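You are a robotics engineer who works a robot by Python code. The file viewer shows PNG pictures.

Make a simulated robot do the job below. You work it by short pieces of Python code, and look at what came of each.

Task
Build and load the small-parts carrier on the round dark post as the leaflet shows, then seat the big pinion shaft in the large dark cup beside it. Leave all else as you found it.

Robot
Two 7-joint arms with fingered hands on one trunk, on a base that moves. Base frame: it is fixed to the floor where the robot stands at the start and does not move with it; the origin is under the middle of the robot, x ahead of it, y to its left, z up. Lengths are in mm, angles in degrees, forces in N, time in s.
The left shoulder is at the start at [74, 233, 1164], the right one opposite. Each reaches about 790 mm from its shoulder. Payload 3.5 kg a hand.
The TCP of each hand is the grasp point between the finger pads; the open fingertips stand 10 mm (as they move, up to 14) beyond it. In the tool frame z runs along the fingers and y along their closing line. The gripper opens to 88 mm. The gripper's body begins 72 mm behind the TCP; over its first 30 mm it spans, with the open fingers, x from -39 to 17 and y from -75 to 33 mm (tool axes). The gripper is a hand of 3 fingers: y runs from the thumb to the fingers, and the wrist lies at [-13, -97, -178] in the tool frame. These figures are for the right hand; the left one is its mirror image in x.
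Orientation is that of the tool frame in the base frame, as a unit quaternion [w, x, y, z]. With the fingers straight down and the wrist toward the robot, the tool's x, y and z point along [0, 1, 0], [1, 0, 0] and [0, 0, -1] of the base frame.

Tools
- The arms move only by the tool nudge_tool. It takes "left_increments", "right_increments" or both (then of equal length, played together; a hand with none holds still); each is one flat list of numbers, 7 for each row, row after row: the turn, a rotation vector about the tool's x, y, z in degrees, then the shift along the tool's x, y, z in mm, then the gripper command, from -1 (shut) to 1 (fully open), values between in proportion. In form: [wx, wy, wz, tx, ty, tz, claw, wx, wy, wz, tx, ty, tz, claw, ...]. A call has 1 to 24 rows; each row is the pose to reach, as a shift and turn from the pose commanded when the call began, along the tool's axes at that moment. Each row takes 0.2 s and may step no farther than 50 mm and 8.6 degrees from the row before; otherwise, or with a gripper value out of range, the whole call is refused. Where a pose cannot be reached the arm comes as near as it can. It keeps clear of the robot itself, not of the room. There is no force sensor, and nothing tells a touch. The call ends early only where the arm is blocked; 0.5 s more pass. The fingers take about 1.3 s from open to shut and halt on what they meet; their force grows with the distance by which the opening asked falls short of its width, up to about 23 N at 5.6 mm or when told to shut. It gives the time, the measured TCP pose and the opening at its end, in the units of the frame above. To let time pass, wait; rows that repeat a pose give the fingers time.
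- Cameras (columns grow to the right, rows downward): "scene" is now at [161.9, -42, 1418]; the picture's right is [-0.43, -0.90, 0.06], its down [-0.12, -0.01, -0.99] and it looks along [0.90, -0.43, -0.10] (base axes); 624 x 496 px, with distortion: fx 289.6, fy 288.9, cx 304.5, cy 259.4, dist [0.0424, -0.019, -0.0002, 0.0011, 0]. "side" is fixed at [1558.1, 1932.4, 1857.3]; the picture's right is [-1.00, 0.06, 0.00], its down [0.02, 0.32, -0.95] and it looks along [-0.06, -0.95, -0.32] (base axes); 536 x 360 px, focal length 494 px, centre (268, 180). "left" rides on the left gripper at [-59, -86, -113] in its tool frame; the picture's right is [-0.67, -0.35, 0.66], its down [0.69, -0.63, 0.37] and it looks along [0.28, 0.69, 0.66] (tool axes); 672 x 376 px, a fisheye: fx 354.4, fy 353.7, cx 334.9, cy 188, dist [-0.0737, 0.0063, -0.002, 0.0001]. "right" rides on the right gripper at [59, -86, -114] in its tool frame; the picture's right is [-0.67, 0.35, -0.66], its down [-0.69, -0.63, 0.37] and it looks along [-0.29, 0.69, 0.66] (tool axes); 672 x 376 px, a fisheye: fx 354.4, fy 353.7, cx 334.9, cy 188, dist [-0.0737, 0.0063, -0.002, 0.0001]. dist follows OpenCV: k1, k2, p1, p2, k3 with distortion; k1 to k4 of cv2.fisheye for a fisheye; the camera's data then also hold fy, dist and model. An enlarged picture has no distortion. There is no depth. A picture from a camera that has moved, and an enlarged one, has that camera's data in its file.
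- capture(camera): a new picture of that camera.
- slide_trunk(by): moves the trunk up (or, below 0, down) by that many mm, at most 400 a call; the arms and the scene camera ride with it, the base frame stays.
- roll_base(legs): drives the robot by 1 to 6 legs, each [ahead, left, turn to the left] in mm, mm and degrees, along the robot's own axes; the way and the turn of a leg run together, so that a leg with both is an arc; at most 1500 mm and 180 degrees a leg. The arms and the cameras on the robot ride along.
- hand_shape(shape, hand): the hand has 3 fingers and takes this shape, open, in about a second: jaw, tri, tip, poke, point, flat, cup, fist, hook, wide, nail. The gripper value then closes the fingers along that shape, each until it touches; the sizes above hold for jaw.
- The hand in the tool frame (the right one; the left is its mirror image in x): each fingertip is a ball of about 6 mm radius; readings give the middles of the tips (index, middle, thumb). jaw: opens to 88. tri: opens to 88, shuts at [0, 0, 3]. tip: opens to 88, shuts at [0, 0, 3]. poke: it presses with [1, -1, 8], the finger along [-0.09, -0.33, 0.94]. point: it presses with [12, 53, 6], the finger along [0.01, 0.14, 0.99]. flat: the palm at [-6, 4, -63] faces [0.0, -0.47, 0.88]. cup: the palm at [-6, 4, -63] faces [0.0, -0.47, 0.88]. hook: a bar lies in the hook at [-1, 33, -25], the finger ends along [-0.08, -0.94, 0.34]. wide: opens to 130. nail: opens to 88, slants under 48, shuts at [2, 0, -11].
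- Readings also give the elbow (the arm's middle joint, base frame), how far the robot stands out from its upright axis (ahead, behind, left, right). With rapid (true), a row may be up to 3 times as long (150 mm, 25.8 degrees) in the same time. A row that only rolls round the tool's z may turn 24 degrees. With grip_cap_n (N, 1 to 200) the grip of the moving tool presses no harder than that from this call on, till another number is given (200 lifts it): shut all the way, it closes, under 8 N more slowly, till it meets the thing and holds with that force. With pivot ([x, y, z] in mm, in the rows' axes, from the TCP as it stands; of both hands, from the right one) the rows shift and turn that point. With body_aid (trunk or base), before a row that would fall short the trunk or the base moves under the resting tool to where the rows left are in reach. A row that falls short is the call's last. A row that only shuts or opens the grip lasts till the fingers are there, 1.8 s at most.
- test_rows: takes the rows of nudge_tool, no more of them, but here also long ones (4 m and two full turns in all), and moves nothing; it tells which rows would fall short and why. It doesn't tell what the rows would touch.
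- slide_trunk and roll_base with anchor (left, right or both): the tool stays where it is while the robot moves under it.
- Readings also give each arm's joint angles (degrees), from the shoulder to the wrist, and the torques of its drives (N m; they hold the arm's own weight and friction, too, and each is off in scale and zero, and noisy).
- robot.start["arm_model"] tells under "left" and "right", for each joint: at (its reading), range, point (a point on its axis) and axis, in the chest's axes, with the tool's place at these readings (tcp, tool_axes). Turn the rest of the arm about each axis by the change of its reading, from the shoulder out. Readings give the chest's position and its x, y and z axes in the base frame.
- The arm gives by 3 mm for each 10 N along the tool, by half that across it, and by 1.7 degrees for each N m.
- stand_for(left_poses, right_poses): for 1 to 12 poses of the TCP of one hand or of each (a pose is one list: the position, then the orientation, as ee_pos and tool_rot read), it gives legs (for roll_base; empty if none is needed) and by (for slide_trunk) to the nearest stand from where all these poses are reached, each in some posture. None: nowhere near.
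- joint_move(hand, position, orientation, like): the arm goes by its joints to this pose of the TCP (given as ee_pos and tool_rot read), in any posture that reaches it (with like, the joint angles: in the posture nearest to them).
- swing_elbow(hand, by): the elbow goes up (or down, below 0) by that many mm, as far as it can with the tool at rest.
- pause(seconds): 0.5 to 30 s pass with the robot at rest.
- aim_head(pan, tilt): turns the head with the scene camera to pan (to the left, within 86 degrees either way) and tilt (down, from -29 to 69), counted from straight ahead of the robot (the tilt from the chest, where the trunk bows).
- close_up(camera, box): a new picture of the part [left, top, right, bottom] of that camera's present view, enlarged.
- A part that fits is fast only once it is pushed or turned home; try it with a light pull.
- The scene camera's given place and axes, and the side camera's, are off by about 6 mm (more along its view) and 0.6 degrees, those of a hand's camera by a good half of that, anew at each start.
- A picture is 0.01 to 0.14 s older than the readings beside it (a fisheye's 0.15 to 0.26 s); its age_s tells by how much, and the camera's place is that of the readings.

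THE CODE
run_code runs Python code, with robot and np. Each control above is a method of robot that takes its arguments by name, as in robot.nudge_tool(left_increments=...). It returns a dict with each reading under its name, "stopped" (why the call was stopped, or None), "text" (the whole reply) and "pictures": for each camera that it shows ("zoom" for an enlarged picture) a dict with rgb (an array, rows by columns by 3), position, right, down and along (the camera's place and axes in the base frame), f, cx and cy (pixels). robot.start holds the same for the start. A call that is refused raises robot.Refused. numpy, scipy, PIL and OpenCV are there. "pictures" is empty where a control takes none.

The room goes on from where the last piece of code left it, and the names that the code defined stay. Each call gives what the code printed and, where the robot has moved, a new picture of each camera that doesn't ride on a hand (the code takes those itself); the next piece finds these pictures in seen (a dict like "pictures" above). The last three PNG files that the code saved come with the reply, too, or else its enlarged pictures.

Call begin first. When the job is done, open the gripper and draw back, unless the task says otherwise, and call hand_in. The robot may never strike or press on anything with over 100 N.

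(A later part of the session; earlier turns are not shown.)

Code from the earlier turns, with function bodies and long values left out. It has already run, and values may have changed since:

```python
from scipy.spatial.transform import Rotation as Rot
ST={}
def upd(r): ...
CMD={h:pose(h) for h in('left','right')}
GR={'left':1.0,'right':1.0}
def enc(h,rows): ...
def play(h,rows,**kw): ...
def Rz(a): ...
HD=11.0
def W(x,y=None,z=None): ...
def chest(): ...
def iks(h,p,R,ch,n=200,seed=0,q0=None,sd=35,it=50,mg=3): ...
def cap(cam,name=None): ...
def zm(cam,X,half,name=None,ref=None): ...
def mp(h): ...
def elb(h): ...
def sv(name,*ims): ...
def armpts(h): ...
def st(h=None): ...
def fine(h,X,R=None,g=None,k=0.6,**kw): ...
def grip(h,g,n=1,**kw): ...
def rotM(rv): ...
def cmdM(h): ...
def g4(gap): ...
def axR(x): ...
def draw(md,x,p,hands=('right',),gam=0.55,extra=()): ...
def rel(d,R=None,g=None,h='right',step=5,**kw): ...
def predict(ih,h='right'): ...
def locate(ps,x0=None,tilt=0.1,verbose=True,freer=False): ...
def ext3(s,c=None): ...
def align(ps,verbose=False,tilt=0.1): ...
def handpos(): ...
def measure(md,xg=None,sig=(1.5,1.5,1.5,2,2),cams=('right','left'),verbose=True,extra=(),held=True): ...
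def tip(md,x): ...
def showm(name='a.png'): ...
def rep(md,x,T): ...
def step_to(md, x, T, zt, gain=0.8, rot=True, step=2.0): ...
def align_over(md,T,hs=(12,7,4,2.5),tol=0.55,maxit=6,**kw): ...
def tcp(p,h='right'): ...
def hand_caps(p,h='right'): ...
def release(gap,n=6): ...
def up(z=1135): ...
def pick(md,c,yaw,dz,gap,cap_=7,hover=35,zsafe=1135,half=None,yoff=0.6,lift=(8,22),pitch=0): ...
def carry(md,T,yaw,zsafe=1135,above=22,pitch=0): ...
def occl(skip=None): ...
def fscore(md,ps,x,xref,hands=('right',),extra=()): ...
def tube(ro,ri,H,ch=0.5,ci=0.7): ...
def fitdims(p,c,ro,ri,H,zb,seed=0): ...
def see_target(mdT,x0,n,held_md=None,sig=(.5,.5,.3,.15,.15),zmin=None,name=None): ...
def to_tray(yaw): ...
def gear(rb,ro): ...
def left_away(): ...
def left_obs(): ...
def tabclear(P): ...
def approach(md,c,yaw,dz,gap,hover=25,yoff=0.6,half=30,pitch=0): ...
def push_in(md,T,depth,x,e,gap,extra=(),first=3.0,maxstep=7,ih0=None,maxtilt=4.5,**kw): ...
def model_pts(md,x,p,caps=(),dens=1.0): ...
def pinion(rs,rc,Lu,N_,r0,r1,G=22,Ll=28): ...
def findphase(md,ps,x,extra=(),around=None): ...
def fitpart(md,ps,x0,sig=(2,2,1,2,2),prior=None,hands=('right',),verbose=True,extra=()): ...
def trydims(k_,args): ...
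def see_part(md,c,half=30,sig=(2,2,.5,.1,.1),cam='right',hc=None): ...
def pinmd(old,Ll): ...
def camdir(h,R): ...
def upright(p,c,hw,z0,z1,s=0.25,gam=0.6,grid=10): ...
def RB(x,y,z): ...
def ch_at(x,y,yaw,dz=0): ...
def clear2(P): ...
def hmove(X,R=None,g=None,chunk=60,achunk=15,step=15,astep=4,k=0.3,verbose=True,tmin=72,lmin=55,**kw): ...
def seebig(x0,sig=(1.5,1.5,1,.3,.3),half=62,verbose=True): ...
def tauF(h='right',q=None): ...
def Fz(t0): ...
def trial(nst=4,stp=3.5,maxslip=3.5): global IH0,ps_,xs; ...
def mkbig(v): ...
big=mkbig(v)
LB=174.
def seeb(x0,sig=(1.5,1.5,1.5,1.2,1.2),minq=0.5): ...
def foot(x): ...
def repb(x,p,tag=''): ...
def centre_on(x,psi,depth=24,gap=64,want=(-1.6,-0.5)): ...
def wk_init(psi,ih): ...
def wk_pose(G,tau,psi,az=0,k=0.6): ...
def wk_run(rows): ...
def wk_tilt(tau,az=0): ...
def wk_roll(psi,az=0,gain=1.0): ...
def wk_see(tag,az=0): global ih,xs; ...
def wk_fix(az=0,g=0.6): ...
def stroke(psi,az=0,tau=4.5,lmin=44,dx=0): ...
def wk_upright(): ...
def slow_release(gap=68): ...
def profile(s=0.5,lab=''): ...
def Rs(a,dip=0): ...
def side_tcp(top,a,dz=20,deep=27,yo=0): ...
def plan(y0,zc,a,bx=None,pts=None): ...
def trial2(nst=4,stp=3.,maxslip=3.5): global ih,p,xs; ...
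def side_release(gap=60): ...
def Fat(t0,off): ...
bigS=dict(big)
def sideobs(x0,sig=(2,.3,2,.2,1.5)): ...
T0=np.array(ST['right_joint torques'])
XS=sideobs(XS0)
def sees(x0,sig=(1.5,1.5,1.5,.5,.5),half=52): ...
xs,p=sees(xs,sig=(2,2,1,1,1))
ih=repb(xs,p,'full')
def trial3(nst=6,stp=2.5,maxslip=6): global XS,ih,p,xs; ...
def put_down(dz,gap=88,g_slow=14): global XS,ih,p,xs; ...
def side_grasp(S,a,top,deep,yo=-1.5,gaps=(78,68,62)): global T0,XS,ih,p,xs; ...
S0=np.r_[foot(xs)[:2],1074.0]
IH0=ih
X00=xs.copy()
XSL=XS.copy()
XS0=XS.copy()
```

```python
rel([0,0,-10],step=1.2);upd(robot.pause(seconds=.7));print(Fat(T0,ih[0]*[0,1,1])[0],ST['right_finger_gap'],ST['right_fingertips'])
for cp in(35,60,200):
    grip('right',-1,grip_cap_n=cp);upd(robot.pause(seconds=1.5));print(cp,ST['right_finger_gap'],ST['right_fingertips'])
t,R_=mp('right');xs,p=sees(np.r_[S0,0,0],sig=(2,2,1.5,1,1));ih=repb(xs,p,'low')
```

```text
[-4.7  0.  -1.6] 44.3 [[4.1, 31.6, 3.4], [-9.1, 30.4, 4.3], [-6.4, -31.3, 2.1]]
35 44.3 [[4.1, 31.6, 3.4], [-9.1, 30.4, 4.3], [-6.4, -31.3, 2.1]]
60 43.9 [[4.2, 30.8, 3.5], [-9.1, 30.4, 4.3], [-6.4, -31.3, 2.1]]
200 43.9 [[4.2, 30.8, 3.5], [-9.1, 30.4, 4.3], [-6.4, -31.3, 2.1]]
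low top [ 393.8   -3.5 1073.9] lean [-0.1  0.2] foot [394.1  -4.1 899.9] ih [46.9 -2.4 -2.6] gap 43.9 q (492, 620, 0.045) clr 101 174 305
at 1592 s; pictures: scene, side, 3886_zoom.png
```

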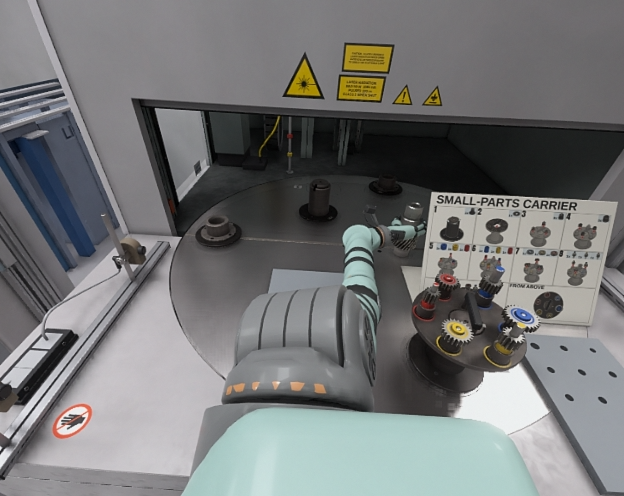

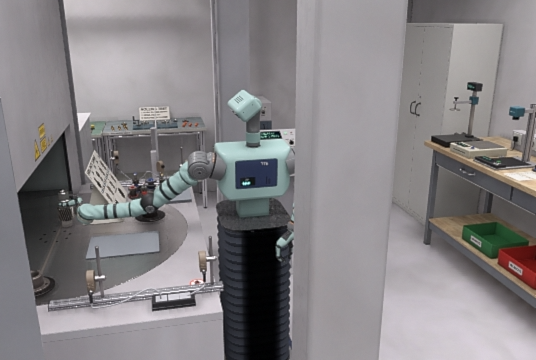

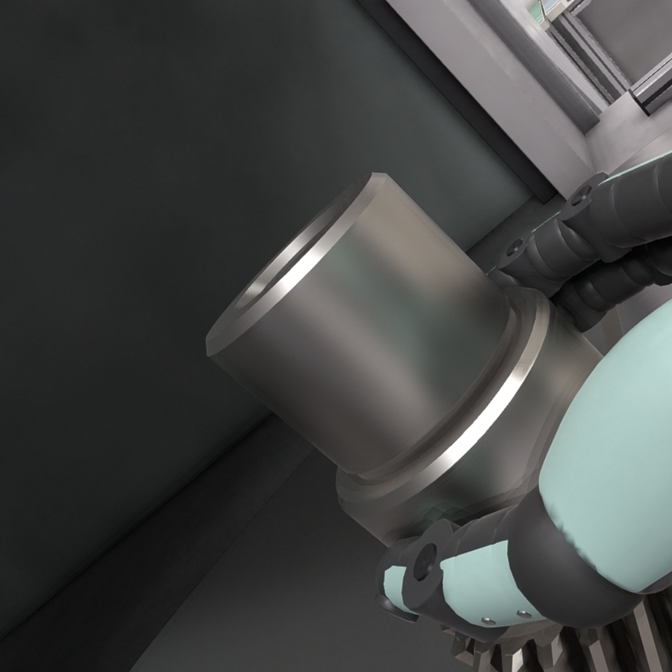

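```python
g0=ST['right_finger_gap'];play('right',[(CMD['right'][0],CMD['right'][1],g4(g)) for g in np.linspace(g0,g0+14,10)]);upd(robot.pause(seconds=.7));release(88)
xs,p=sees(np.r_[S0,0,0],sig=(2,2,1,.4,.4));ih=repb(xs,p,'open');print(ST['right_fingertips'])
S0=np.r_[xs[:2],1074.0]
def Rg_(a,dip,u=(-0.5,-0.865)):
    Rm=Rz(-HD)@Rs(a);ud=Rm@np.array([0,u[0],u[1]]);ax=np.cross(ud,[0,0,1.]);ax/=np.linalg.norm(ax)
    return rotM(ax*dip)@Rs(a)
def gtcp(P,R,yo,deep): return np.array(P,float)-(Rz(-HD)@R)@np.array([0,yo,-deep])
R=Rg_(-25,15);Xg=gtcp([S0[0],S0[1],945.5],R,-2,12);print(Xg,(Rz(-HD)@R).round(2))
Xp=gtcp([S0[0],S0[1],945.5],R,-2,12)-(Rz(-HD)@Rs(-25))[:,2]*45
for X in(Xp,Xg):
    Q,P=iks('right',W(X),R,chest(),n=100,q0=ST['right_joint angles'],sd=12);i=np.argmin(abs(Q[:,2]-86));print(Q[i].round(0),P[i,3].round(0),P[i,5].round(0),np.round(clear2(P[i])))
# calibrate the two outside views on the upright shaft
def outview(cam,x0,sig=(2,2,2,1.5,1.5),half=None):
    q=zm(cam,np.array(x0[:3])-axR(x0)[:,2]*85,half or (200 if cam=='side' else 135));return q
qs=outview('scene',np.r_[S0,0,0]);xq=fitpart(bigS,[qs],np.r_[S0,0,0],sig=(3,3,3,.3,.3));XS=sideobs(XS);print(XS)
sv('a.png',draw(bigS,xq,qs),draw(bigS,XS,sideobs.p))
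```

```text
open top [ 392.9   -4.  1073.3] lean [-0.1  0.2] foot [393.1  -4.4 899.3] ih [47.8 -2.5 -1.7] gap 82.8 q (490, 636, 0.045) clr 101 176 307
[[4.3, 50.0, 1.8], [-8.7, 49.6, 3.1], [0.3, -50.4, 1.0]]
[402.69 -10.52 942.55] [[ 0.15 -0.43  0.89]
 [-0.21 -0.89 -0.4 ]
 [ 0.97 -0.13 -0.22]]
[-17.  33.  86.  55. 108.  69. -27.] [ -40.  198. 1020.] [244. 169. 983.] [ 83. 222. 361.]
[-17.  49.  86.  24. 104.  58. -10.] [  22.  209. 1083.] [285. 150. 983.] [ 83. 215. 344.]
fit [ 380.14   -1.21 1082.28   -0.22   -0.29] score 301 [(758, 1012, 0.104)]
[ 389.98   -2.31 1066.86    0.19   -0.19]
at 1603 s; pictures: scene, side, a.png
```

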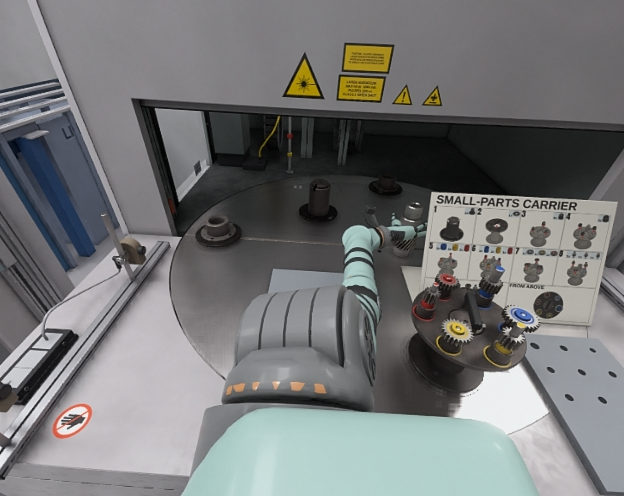

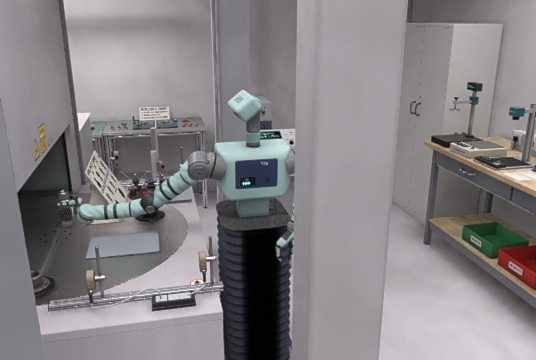

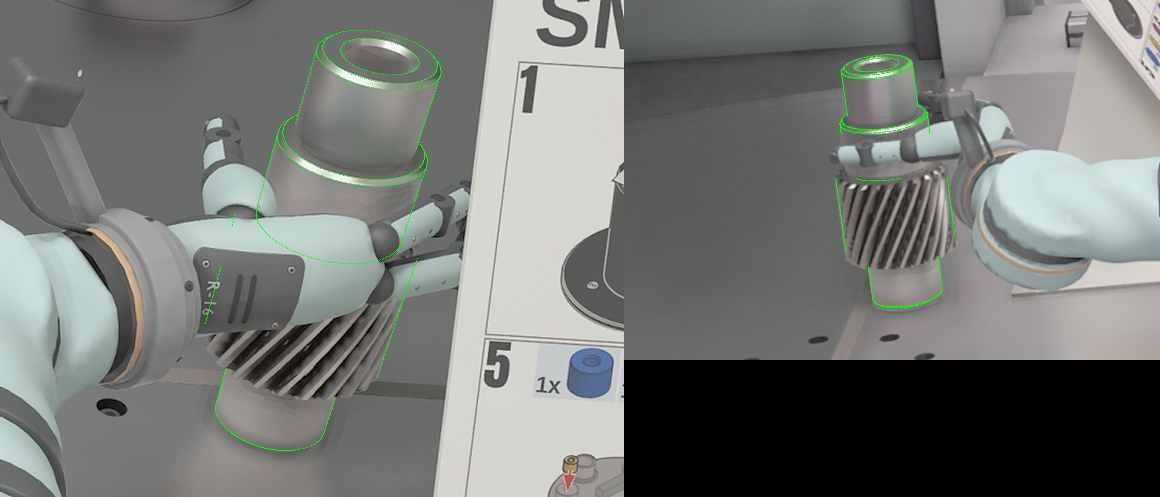

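```python
SC0=xq.copy();SD0=XS.copy();SREF=np.r_[S0,0,0]
R=Rg_(-25,15);Pg=np.array([S0[0],S0[1],943.5]);zf=(Rz(-HD)@Rs(-25))[:,2]
Xg=gtcp(Pg,R,-2,11)
hmove(cmdM('right')-zf*22,step=5,tmin=75)
hmove(Xg-zf*32+[0,0,45],R,step=6,astep=2.5,tmin=75)
hmove(Xg-zf*32,R,step=5,tmin=72);upd(robot.pause(seconds=.5))
def views(name='a.png',c=None):
    c=np.r_[S0[:2],965] if c is None else c
    a=zm('scene',c,110);b=zm('side',c,130);r=cap('right')
    g=lambda p:(255*(p.rgb/255.)**.6).astype(np.uint8)
    sv(name,g(a),np.vstack([np.pad(g(b),((0,0),(0,136),(0,0))),g(r)]))
views();st('right')
```

```text
[ 375.    1. 1025.] elb [ -27.  195. 1033.] [-18.  36.  87.  55.  93.  70. -21.] carrier 95 leaflet 180 lintel 315 chest z 1244 gap 82.8
[ 374.    1. 1006.] elb [ -28.  203. 1033.] [-16.  36.  90.  57. 100.  69. -29.] carrier 98 leaflet 179 lintel 316 chest z 1244 gap 82.8
[372.   3. 987.] elb [ -33.  207. 1026.] [-15.  35.  93.  60. 108.  68. -37.] carrier 100 leaflet 178 lintel 316 chest z 1244 gap 82.8
[374.   4. 942.] elb [ -24.  210. 1031.] [-15.  36.  91.  48. 105.  64. -24.] carrier 82 leaflet 219 lintel 356 chest z 1244 gap 82.8
right [373.9   3.8 942.5] err [1.1 0.4 1.7] rerr [ 0.1 -0.3  0.1] gap 82.8 elb [ -24.  210. 1031.] q [-15.  36.  91.  48. 105.  64. -24.] pil 679
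at 1609 s; pictures: scene, side, a.png
```

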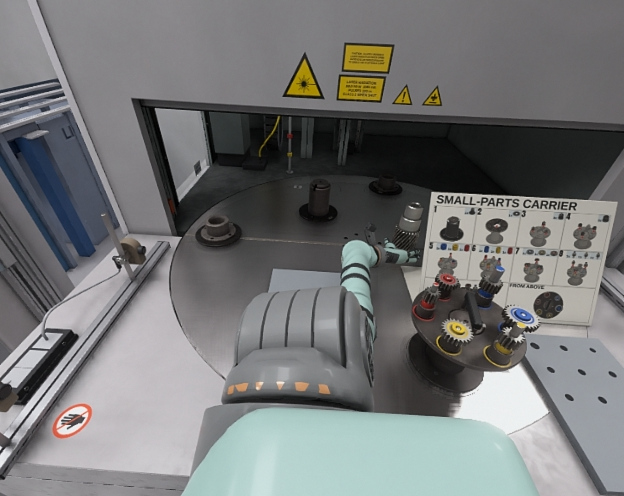

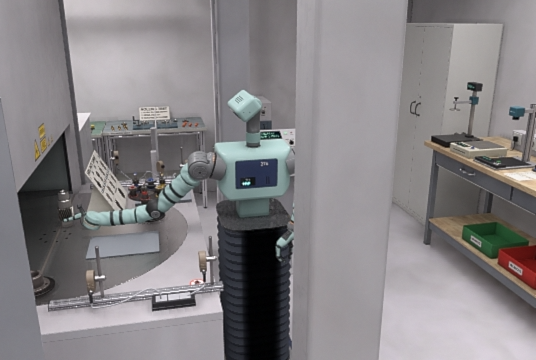

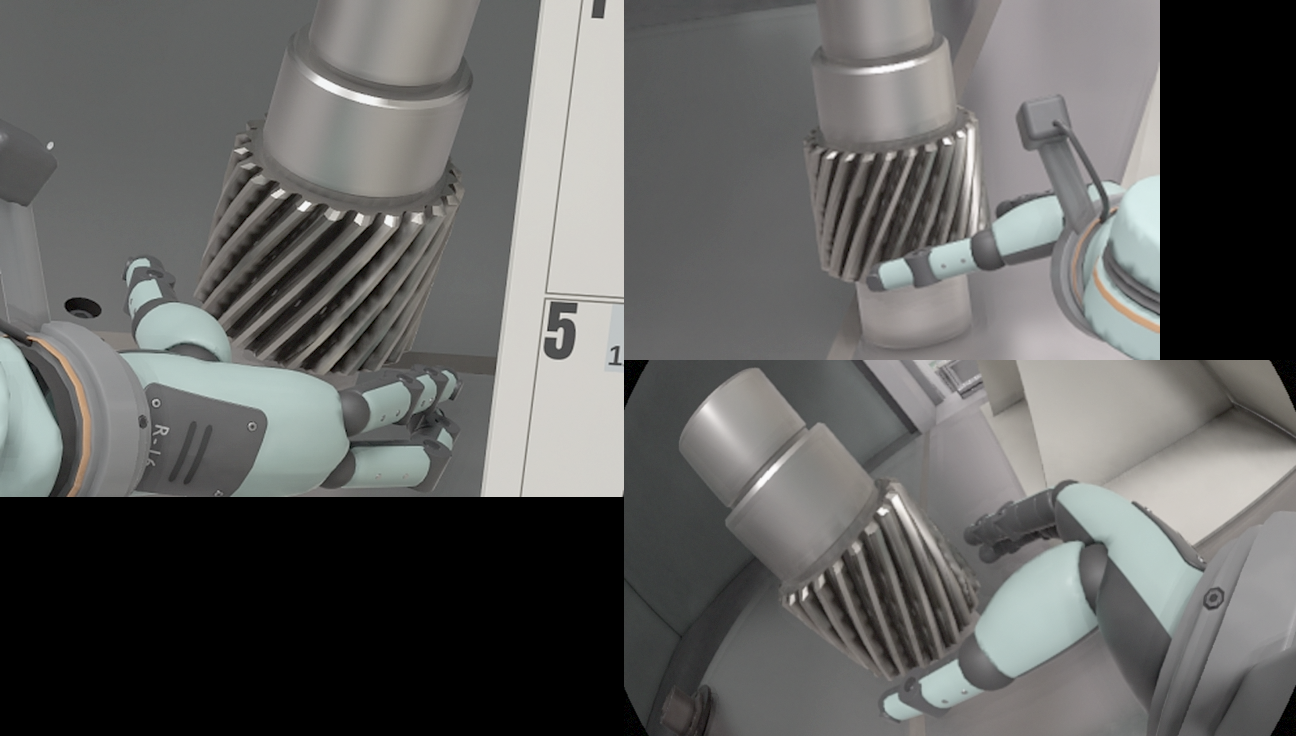

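```python
def seeg(x0,sig=(1.5,1.5,1.5,.5,.5),half=62):
    x0=np.r_[x0,0,0][:5];p=zm('right',x0[:3]-axR(x0)[:,2]*52,half);x=fitpart(big,[p],x0,sig=sig,verbose=False);seeb.q=fitpart.q[0];return x,p
def repg(x,p,tag=''):
    t,R_=tcp(p);ax=axR(x)[:,2];face=R_.T@(x[:3]-ax*134.8-t);a_=R_.T@ax
    print(tag,'top',x[:3].round(1),'lean',np.degrees(ax[:2]).round(1),'foot',foot(x).round(1),'| face in hand',face.round(1),'axis',np.degrees(np.arcsin(a_[1:])).round(1),'gap',ST['right_finger_gap'],ST['right_fingertips'],'q',seeb.q,'clr %.0f'%clear2(armpts('right'))[0]);return R_.T@(x[:3]-t),a_,face
xs,p=seeg(S0);ig=repg(xs,p,'pre');i1=draw(big,xs,p)
want=(Rz(-HD)@R).T@np.array([0,0,-6.5])+np.array([0,-2,-11]);print('want',want)
d=(Rz(-HD)@R)@(ig[2]-want);print(d)
rel(d*[.7,.7,1],step=4);upd(robot.pause(seconds=.5));xs,p=seeg(xs);ig=repg(xs,p,'mid')
d=(Rz(-HD)@R)@(ig[2]-want);print(d);rel(d,step=2);upd(robot.pause(seconds=.7));xs,p=seeg(xs);ig=repg(xs,p,'at')
T0=np.array(ST['right_joint torques'])
sv('b.png',i1,draw(big,xs,p));views()
```

```text
pre top [ 393.4   -5.3 1073.8] lean [-0.3  0.3] foot [394.2  -6.2 899.8] | face in hand [ 1.9 -0.1 21.1] axis [ -7.8 -13. ] gap 82.8 [[4.3, 50.0, 1.8], [-8.7, 49.6, 3.1], [0.3, -50.4, 1.0]] q (517, 670, 0.147) clr 82
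want [-6.28 -1.16 -9.54]
[ 28.02 -14.87   0.86]
mid top [ 393.4   -5.1 1074.1] lean [-0.4  0.3] foot [394.7  -6.1 900.1] | face in hand [-4.4 -2.   1. ] axis [ -7.7 -13.1] gap 82.8 [[4.3, 50.0, 1.8], [-8.7, 49.6, 3.1], [0.3, -50.4, 1.0]] q (457, 556, 0.202) clr 84
[10.02 -3.88 -0.47]
at top [ 392.1   -4.  1073.9] lean [-0.3  0.4] foot [393.1  -5.2 899.9] | face in hand [-5.8 -0.4 -9.9] axis [ -7.8 -13. ] gap 82.8 [[4.3, 50.0, 1.8], [-8.7, 49.6, 3.1], [0.3, -50.4, 1.0]] q (452, 545, 0.195) clr 83
at 1614 s; pictures: scene, side, b.png, a.png
```

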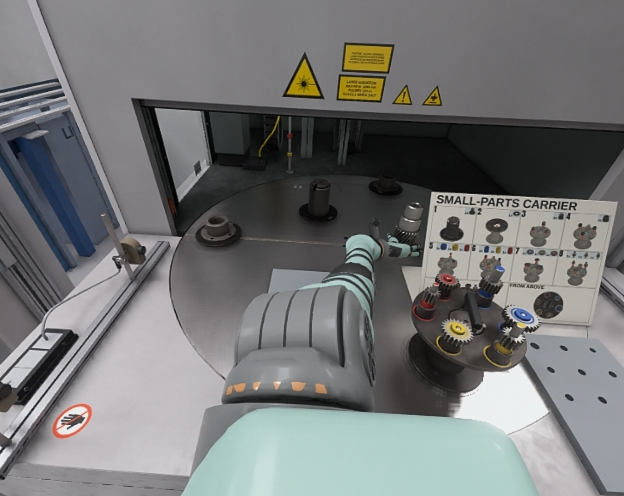

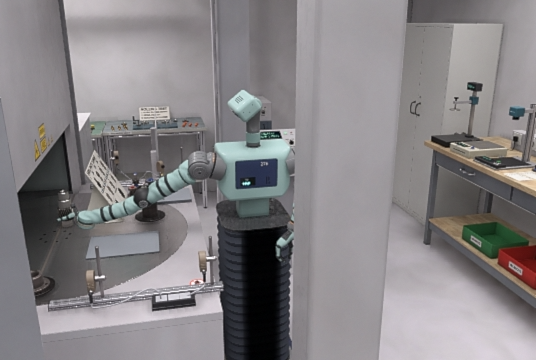

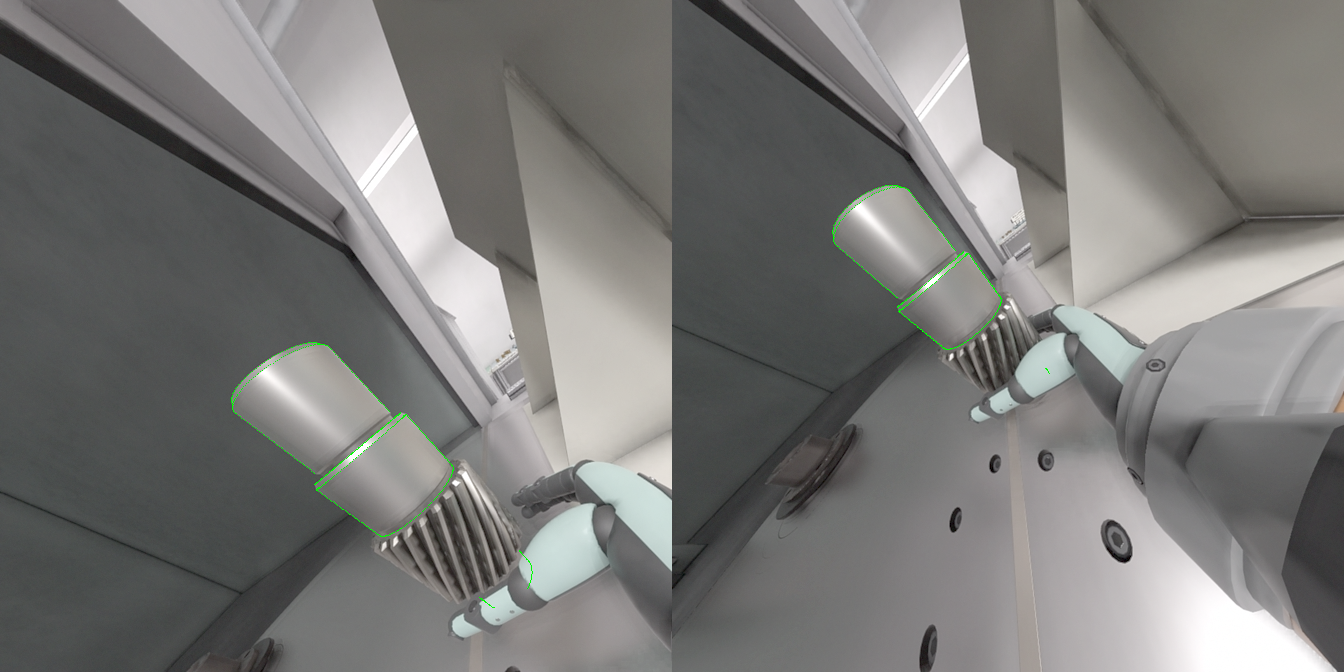

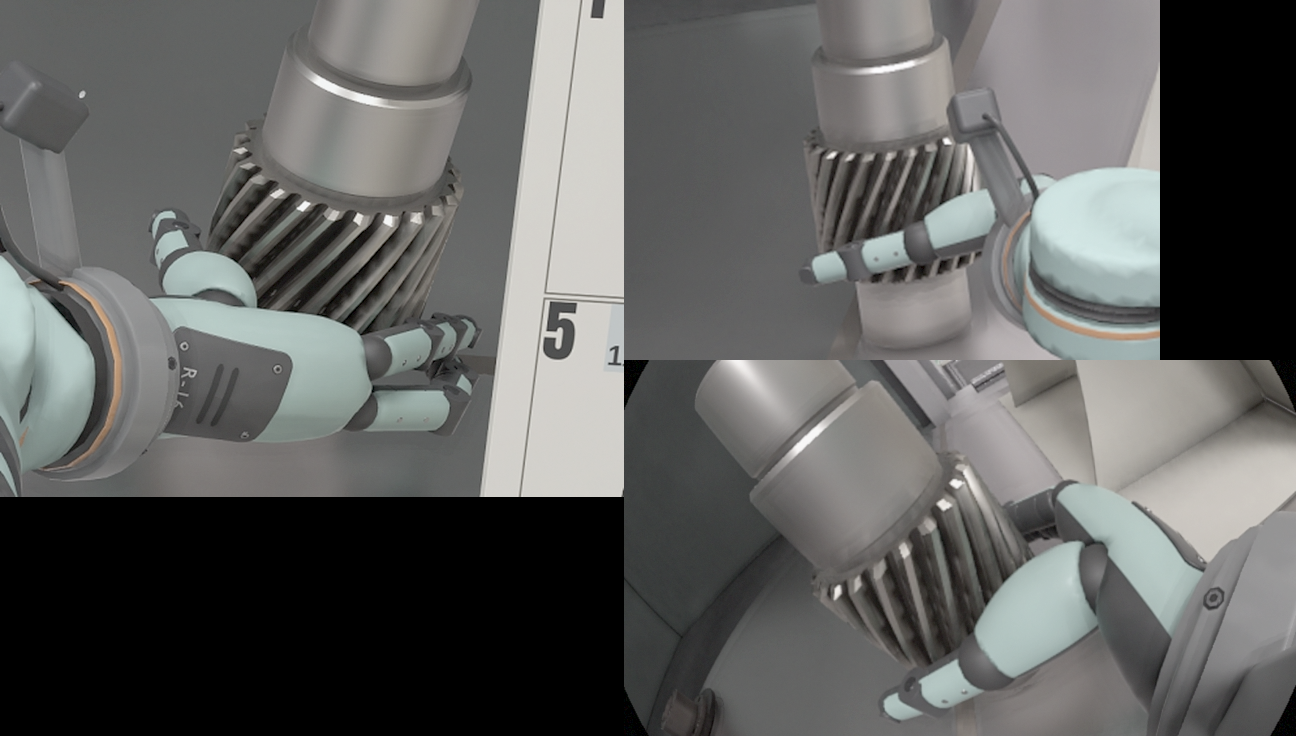

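```python
def seeg(x0,sig=(1.5,1.5,1.5,.5,.5),half=44):
    x0=np.r_[x0,0,0][:5];p=zm('right',x0[:3]-axR(x0)[:,2]*50,half);x=fitpart(big,[p],x0,sig=sig,verbose=False);seeb.q=fitpart.q[0];return x,p
xs,p=seeg(xs);ig=repg(xs,p,'at')
grip('right',-1,grip_cap_n=6);upd(robot.pause(seconds=2));xs,p=seeg(xs,sig=(2,2,1,1,1));ig=repg(xs,p,'cap6')
sv('b.png',draw(big,xs,p));views()
```

```text
at top [ 392.2   -4.  1073.6] lean [-0.   0.1] foot [392.3  -4.2 899.6] | face in hand [ -6.3  -0.8 -10.7] axis [ -7.6 -12.7] gap 82.8 [[4.3, 50.0, 1.8], [-8.7, 49.6, 3.1], [0.3, -50.4, 1.0]] q (456, 539, 0.054) clr 83
cap6 top [ 392.2   -4.  1073.6] lean [-0.   0.1] foot [392.4  -4.3 899.6] | face in hand [ -6.2  -0.6 -10.7] axis [ -7.6 -12.7] gap 62.6 [[5.5, 39.2, 3.9], [-9.1, 28.0, 3.3], [0.3, -40.5, 3.1]] q (452, 536, 0.053) clr 83
at 1617 s; pictures: scene, side, b.png, a.png
```

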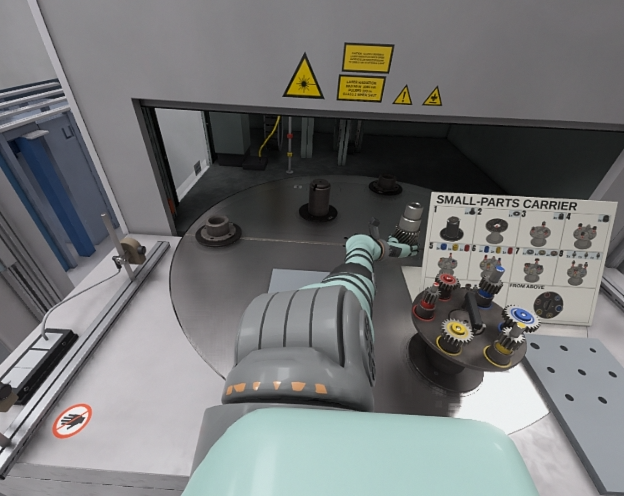

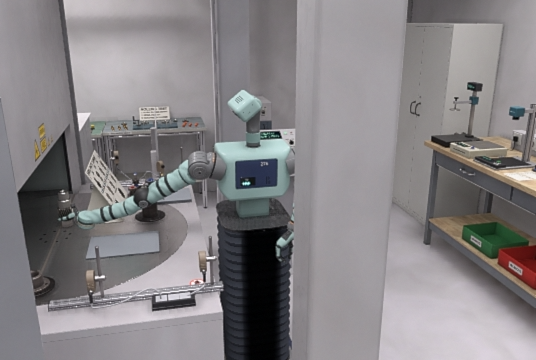

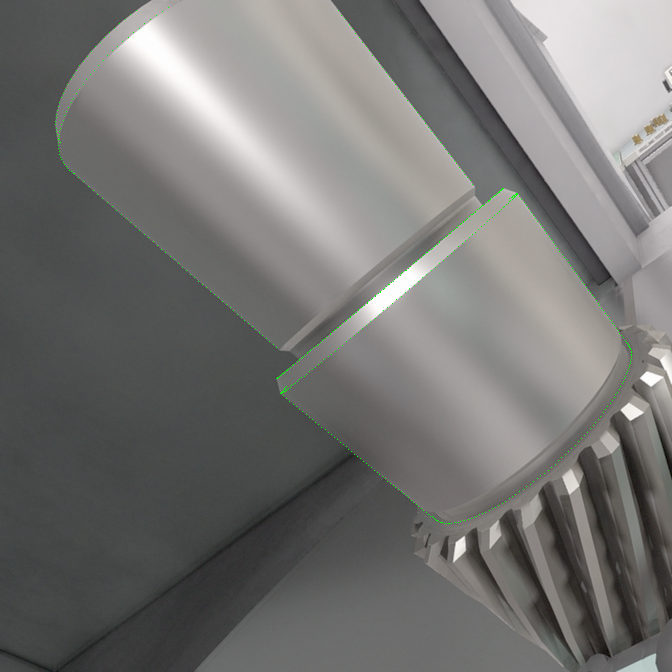

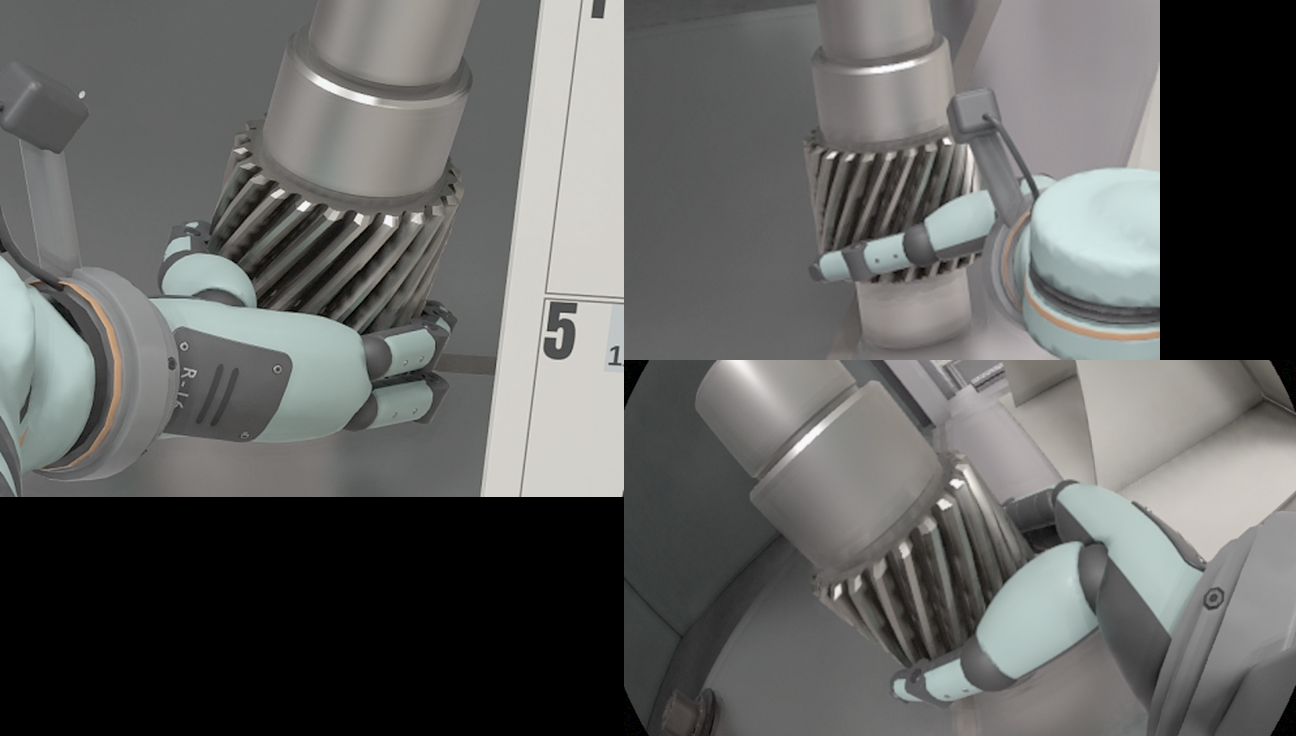

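```python
grip('right',-1,grip_cap_n=200);upd(robot.pause(seconds=1.5));xs,p=seeg(xs,sig=(2,2,1,1,1));ig=repg(xs,p,'full')
def trial4(nst=6,stp=2.5,maxslip=8,maxrot=4.5):
    global xs,p,ig,XS
    for i in range(nst):
        rel([0,0,stp],step=1.2);upd(robot.pause(seconds=.7))
        t,R_=mp('right');xg=np.r_[t+R_@ig[0],xs[3:]];xg[2]-=stp*.4
        xs,p=seeg(xg,sig=(1.5,1.5,1.8,1.2,1.2));ig=repg(xs,p,str(i));XS=sideobs(XS)
        print('    sag',(t-cmdM('right')).round(1),'F',Fat(T0,ig[2])[0],'side',(XS-XS0).round(1))
        if IG0[2][0]-ig[2][0]>maxslip or np.hypot(*(xs[3:]-X00[3:]))>maxrot or xs[2]-X00[2]>4: break
IG0=ig;X00=xs.copy();XS=sideobs(XS);XS0=XS.copy()
if np.hypot(*xs[3:])<2.5: trial4()
sv('b.png',draw(big,xs,p),draw(bigS,XS,sideobs.p));views()
```

```text
full top [ 393.8   -4.6 1072.6] lean [0. 0.] foot [393.7  -4.6 898.6] | face in hand [ -6.3  -0.2 -11.1] axis [ -7.5 -12.7] gap 56.5 [[4.5, 38.7, 3.2], [-9.0, 26.7, 3.8], [-1.8, -36.4, 2.6]] q (449, 536, 0.055) clr 83
0 top [ 393.4   -4.4 1073.4] lean [ 0.  -0.3] foot [393.3  -3.6 899.4] | face in hand [ -7.2  -0.8 -11.6] axis [ -7.2 -12.6] gap 56.4 [[3.4, 38.5, 3.1], [-9.9, 26.8, 2.9], [-1.8, -36.4, 2.6]] q (440, 534, 0.083) clr 85
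    sag [ 2.5 -0.6 -1.2] F [-6.6  0.4  5.7] side [ 0.2  0.9  0.1  0.  -0. ]
1 top [ 394.4   -5.2 1072.5] lean [-0.   0.1] foot [394.4  -5.4 898.5] | face in hand [ -7.7  -0.3 -11.2] axis [ -7.5 -12.8] gap 56.4 [[3.4, 38.5, 3.1], [-9.9, 26.8, 2.9], [-1.9, -37.8, 2.0]] q (374, 478, 0.055) clr 85
    sag [ 1.7  0.1 -1.8] F [-5.2 -0.6  9.9] side [-0.1  1.5  0.5 -0.  -0. ]
2 top [ 394.4   -5.2 1072.5] lean [-0.  0.] foot [394.4  -5.3 898.5] | face in hand [ -8.   -0.5 -11.4] axis [ -7.5 -12.8] gap 56.4 [[3.4, 38.5, 3.1], [-9.3, 26.5, 3.3], [-1.9, -37.8, 2.0]] q (380, 478, 0.056) clr 84
    sag [ 1.9 -0.2 -4.1] F [-2.2 -3.7 12.4] side [-0.1  2.5  0.7 -0.  -0. ]
3 top [ 393.7   -5.9 1074.2] lean [-0.1 -0.1] foot [394.   -5.6 900.2] | face in hand [ -8.8  -0.2 -11.5] axis [ -7.7 -12.8] gap 56.3 [[2.6, 38.1, 2.5], [-9.9, 26.9, 2.6], [-2.6, -37.1, 2.8]] q (370, 475, 0.053) clr 86
    sag [ 2.1 -1.4 -6.5] F [-0.9 -3.6 18.8] side [-0.2  2.9  1.2 -0.1 -0.1]
4 top [ 399.    -1.7 1074.6] lean [1.6 1.9] foot [394.1  -7.4 900.8] | face in hand [-11.2   0.7 -11.6] axis [-10.  -11.7] gap 56.1 [[2.6, 38.1, 2.5], [-11.2, 27.4, 2.4], [-7.9, -36.9, 1.5]] q (407, 502, 0.053) clr 90
    sag [ 5.  -0.  -5.5] F [-0.7 -1.5 27.2] side [ 5.2  3.  -0.  -0.1  1.8]
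5 top [ 397.8    1.2 1074.4] lean [2.5 3.4] foot [390.3  -8.9 900.9] | face in hand [-12.2   1.3 -11.7] axis [-11.9 -11.5] gap 56.2 [[2.6, 38.1, 2.5], [-11.2, 27.4, 2.4], [-9.7, -36.0, 0.9]] q (444, 537, 0.054) clr 91
    sag [ 4.4 -1.7 -7. ] F [-0.4 -1.2 27. ] side [6.6 3.1 1.6 0.9 3. ]
at 1628 s; pictures: scene, side, b.png, a.png
```

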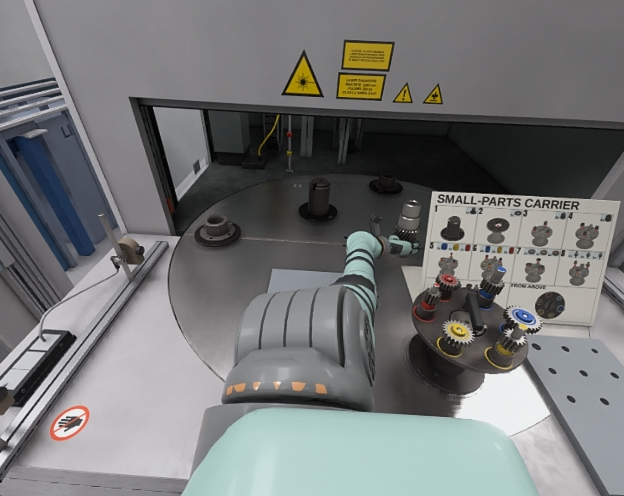

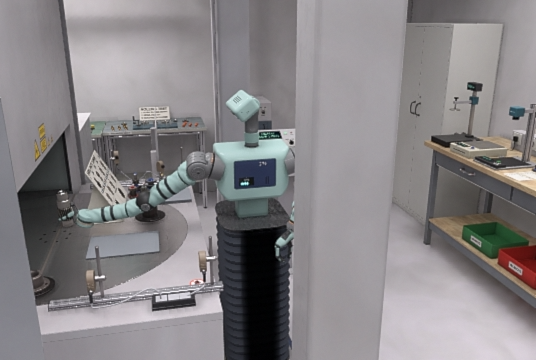

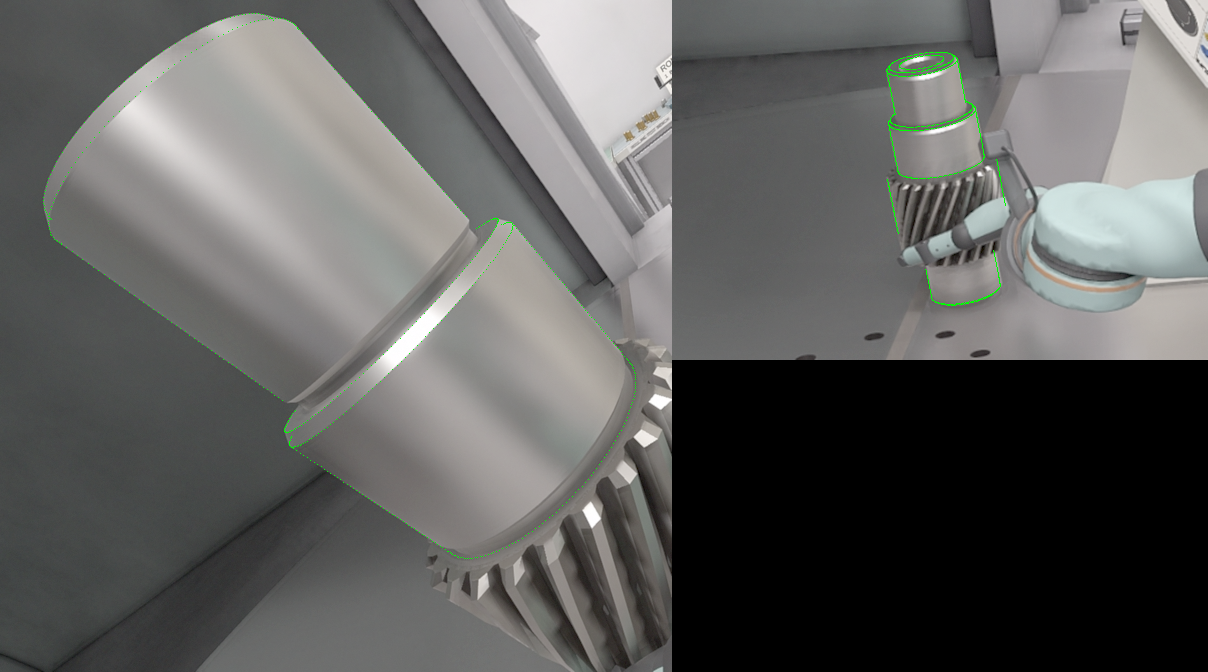

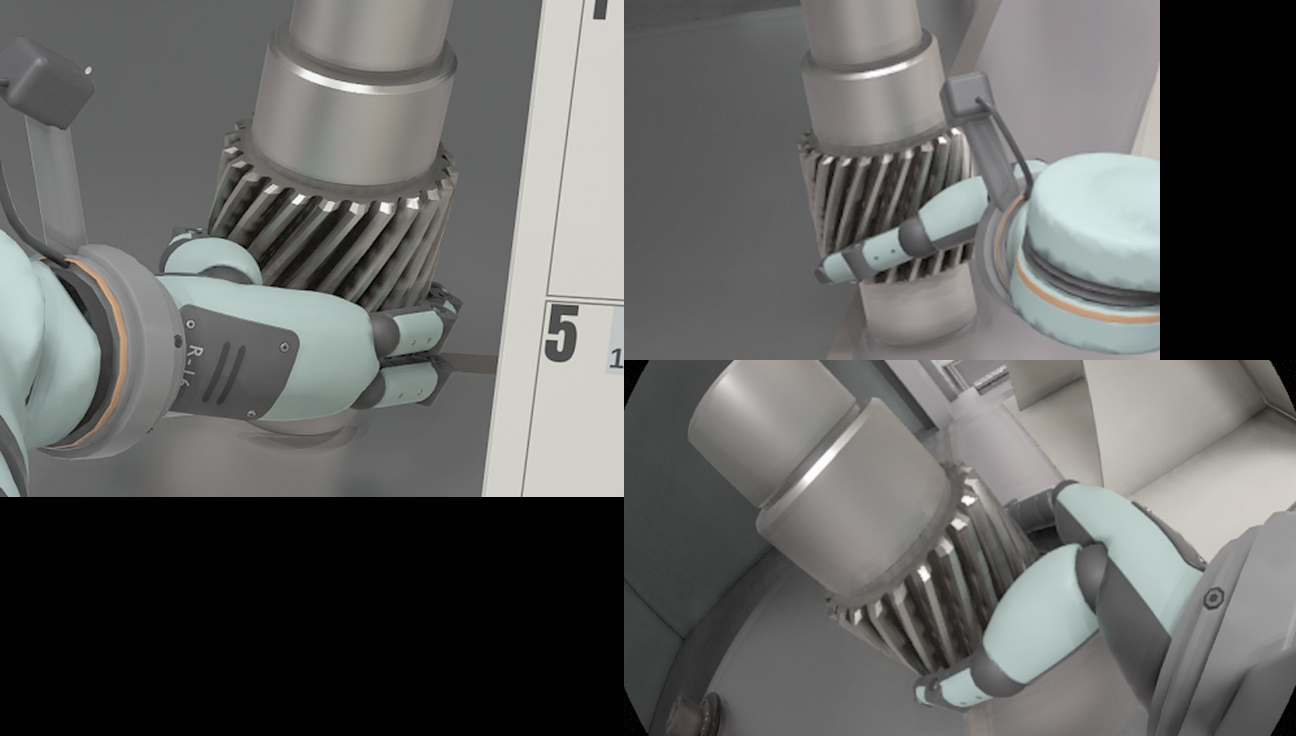

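```python
def rot_about(P,rv,d=(0,0,0),step=2.0,astep=1.0):
    c0,R0=cmdM('right'),CMD['right'][1];rv=np.array(rv,float);P=np.array(P,float);d=np.array(d,float)
    c1=P+Rot.from_rotvec(np.radians(rv)).as_matrix()@(c0-P)+d
    n=max(1,int(np.ceil(max(np.linalg.norm(c1-c0)/step,np.linalg.norm(rv)/astep))));rows=[]
    for f in np.linspace(0,1,n+1)[1:]:
        rows.append((W(P+Rot.from_rotvec(np.radians(rv*f)).as_matrix()@(c0-P)+d*f),rotM(rv*f)@R0,GR['right']))
    t=robot.test_rows(right_increments=enc('right',rows[::max(1,len(rows)//12)][-23:]+rows[-1:]))['text']
    if 'every row' not in t: raise RuntimeError(t)
    r=play('right',rows)
    if r['stopped']: raise RuntimeError(r['stopped'])
    return r
def look(tag,sig=(1.5,1.5,1.8,1.2,1.2)):
    global xs,p,ig
    upd(robot.pause(seconds=.6));xs,p=seeg(predict(ig),sig=sig);ig=repg(xs,p,tag)
    print('    sag',(mp('right')[0]-cmdM('right')).round(1),'F',Fat(T0,ig[2])[0],'elb',elb('right').round(0),np.round(ST['right_joint angles']))
rot_about(foot(xs),[-xs[3],-xs[4],0],[1.5,-.5,-8],step=1.2);look('down')
if np.hypot(*xs[3:])<2.5:
    play('right',[(CMD['right'][0],CMD['right'][1],g4(g)) for g in np.linspace(45,88,16)]);upd(robot.pause(seconds=1))
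    xs,p=seeg(np.r_[foot(xs)[:2],1073.5,0,0],sig=(2.5,2.5,1,.4,.4));ig=repg(xs,p,'open')
sv('b.png',draw(big,xs,p));views()
```

```text
down top [ 391.1   -7.8 1072.6] lean [ 0. -0.] foot [390.9  -7.7 898.6] | face in hand [-10.9   1.2 -11.9] axis [-11.4 -11.8] gap 56.0 [[4.6, 37.7, 2.3], [-10.3, 26.4, 3.1], [-7.2, -36.2, 2.6]] q (441, 526, 0.054) clr 92
    sag [ 1.8  0.1 -1.5] F [ 1.4 -4.7 13.2] elb [  13.  206. 1076.] [-17.  47.  92.  30. 106.  56. -13.]
open top [ 389.7   -8.6 1072.4] lean [-0.1  0.1] foot [389.9  -8.8 898.4] | face in hand [-12.6   0.5 -10.1] axis [-11.6 -12. ] gap 80.7 [[4.6, 49.7, 2.0], [-9.5, 50.0, 3.9], [0.3, -50.9, 1.2]] q (448, 537, 0.052) clr 94
at 1643 s; pictures: scene, side, b.png, a.png
```

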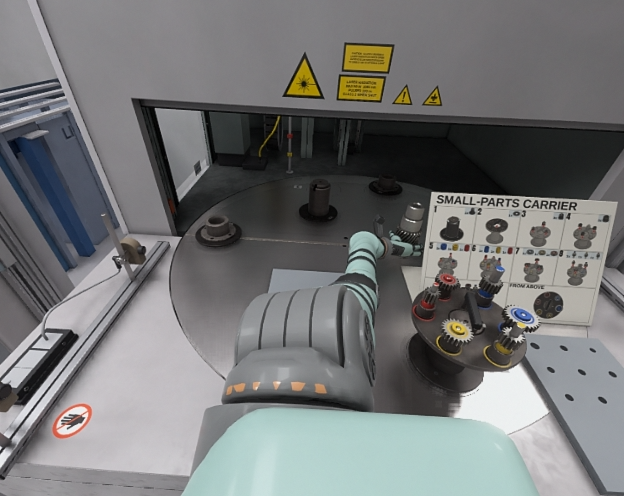

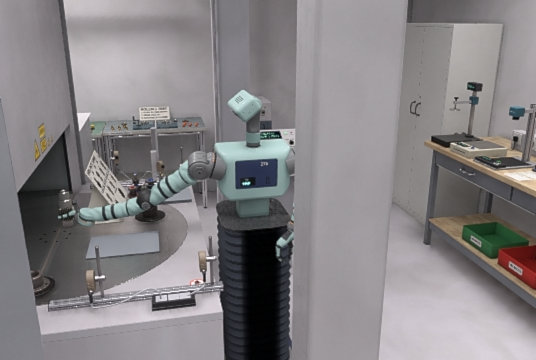

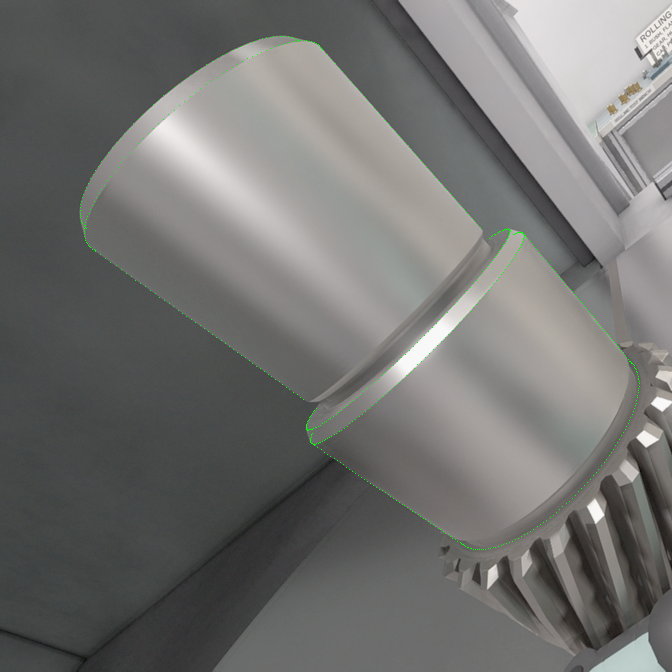

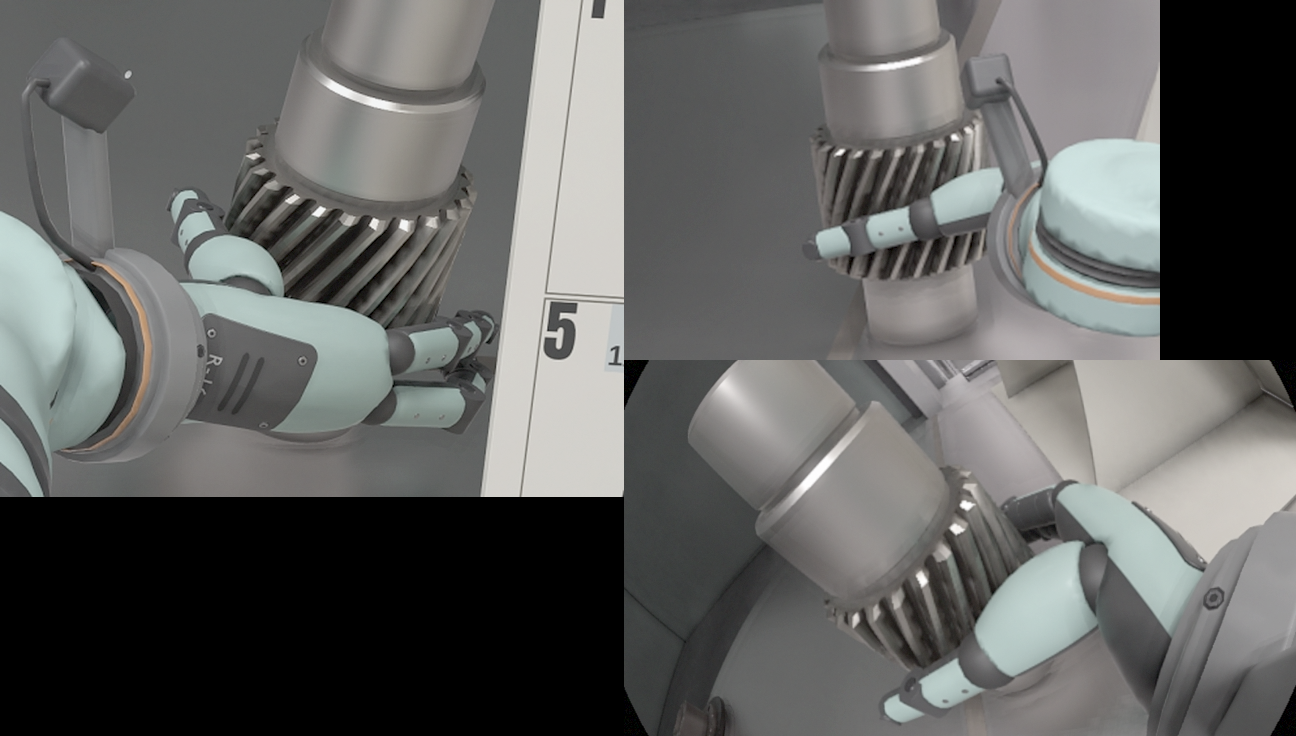

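```python
def ggrip(want=(-8.3,0,-11.5)):
    global xs,p,ig,T0
    for i in range(3):
        d=(Rz(-HD)@CMD['right'][1])@(ig[2]-np.array(want))
        if np.linalg.norm(d)<0.9: break
        rel(d*.9,step=2);upd(robot.pause(seconds=.6));xs,p=seeg(xs);ig=repg(xs,p,'open')
    T0=np.array(ST['right_joint torques'])
    grip('right',-1,grip_cap_n=6);upd(robot.pause(seconds=1.5));xs,p=seeg(xs,sig=(2,2,1,1,1));ig=repg(xs,p,'cap6')
    grip('right',-1,grip_cap_n=200);upd(robot.pause(seconds=1.2));xs,p=seeg(xs,sig=(2,2,1,1,1));ig=repg(xs,p,'full')
ggrip()
ft=ST['right_fingertips']
if ft[1][1]<ft[0][1]-8:
    ul=(Rz(-HD)@Rs(-25))@np.array([0,0.97,-0.24]);ul[2]=0;ul/=np.linalg.norm(ul);print('lean dir',ul)
    rel([0,0,3.5],step=1.2);look('preload')
    Prim=foot(xs)+ul*20.7;Prim[2]=900
    rot_about(Prim,np.cross([0,0,1.],ul)*10);look('10')
sv('b.png',draw(big,xs,p));views()
```

```text
open top [ 391.1   -8.1 1073.5] lean [-0. -0.] foot [391.3  -8.1 899.5] | face in hand [ -9.    0.5 -11.5] axis [-11.6 -12. ] gap 80.7 [[4.6, 49.7, 2.0], [-9.5, 50.0, 3.9], [0.3, -50.9, 1.2]] q (410, 501, 0.054) clr 90
cap6 top [ 391.2   -8.5 1073.5] lean [-0.1  0. ] foot [391.3  -8.6 899.5] | face in hand [ -8.9   1.  -11. ] axis [-11.6 -12. ] gap 66.4 [[4.7, 41.0, 3.7], [-8.8, 28.4, 3.5], [0.1, -42.4, 3.0]] q (434, 528, 0.056) clr 89
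full top [ 390.7   -9.  1073.6] lean [-0.  0.] foot [390.8  -9.2 899.6] | face in hand [ -9.   1. -11.] axis [-11.5 -12. ] gap 62.7 [[5.5, 39.8, 4.0], [-9.6, 28.0, 2.8], [-0.4, -37.3, 2.5]] q (442, 535, 0.056) clr 90
lean dir [-0.63 -0.78  0.  ]
preload top [ 390.7   -8.  1073.4] lean [-0.1  0.1] foot [391.1  -8.2 899.4] | face in hand [ -9.6   1.2 -11. ] axis [-11.6 -12. ] gap 62.7 [[5.5, 39.8, 4.0], [-9.6, 28.0, 2.8], [-1.3, -36.9, 2.2]] q (440, 528, 0.054) clr 92
    sag [ 0.8  0.1 -3. ] F [ 3.1 -3.8  4.8] elb [  12.  207. 1077.] [-17.  48.  92.  29. 106.  56. -12.]
10 top [ 376.4  -36.3 1075.3] lean [-4.9 -8.9] foot [391.2  -9.3 904.1] | face in hand [ -9.7   1.3 -11.2] axis [-10.7 -10.1] gap 62.1 [[4.3, 39.6, 4.5], [-10.1, 27.6, 3.7], [0.1, -36.5, 3.1]] q (449, 535, 0.055) clr 95
    sag [ 2.2 -0.3 -1.1] F [-2.5 -0.2  8.6] elb [  -5.  201. 1059.] [-17.  43.  97.  39. 113.  54. -15.]
at 1657 s; pictures: scene, side, b.png, a.png
```

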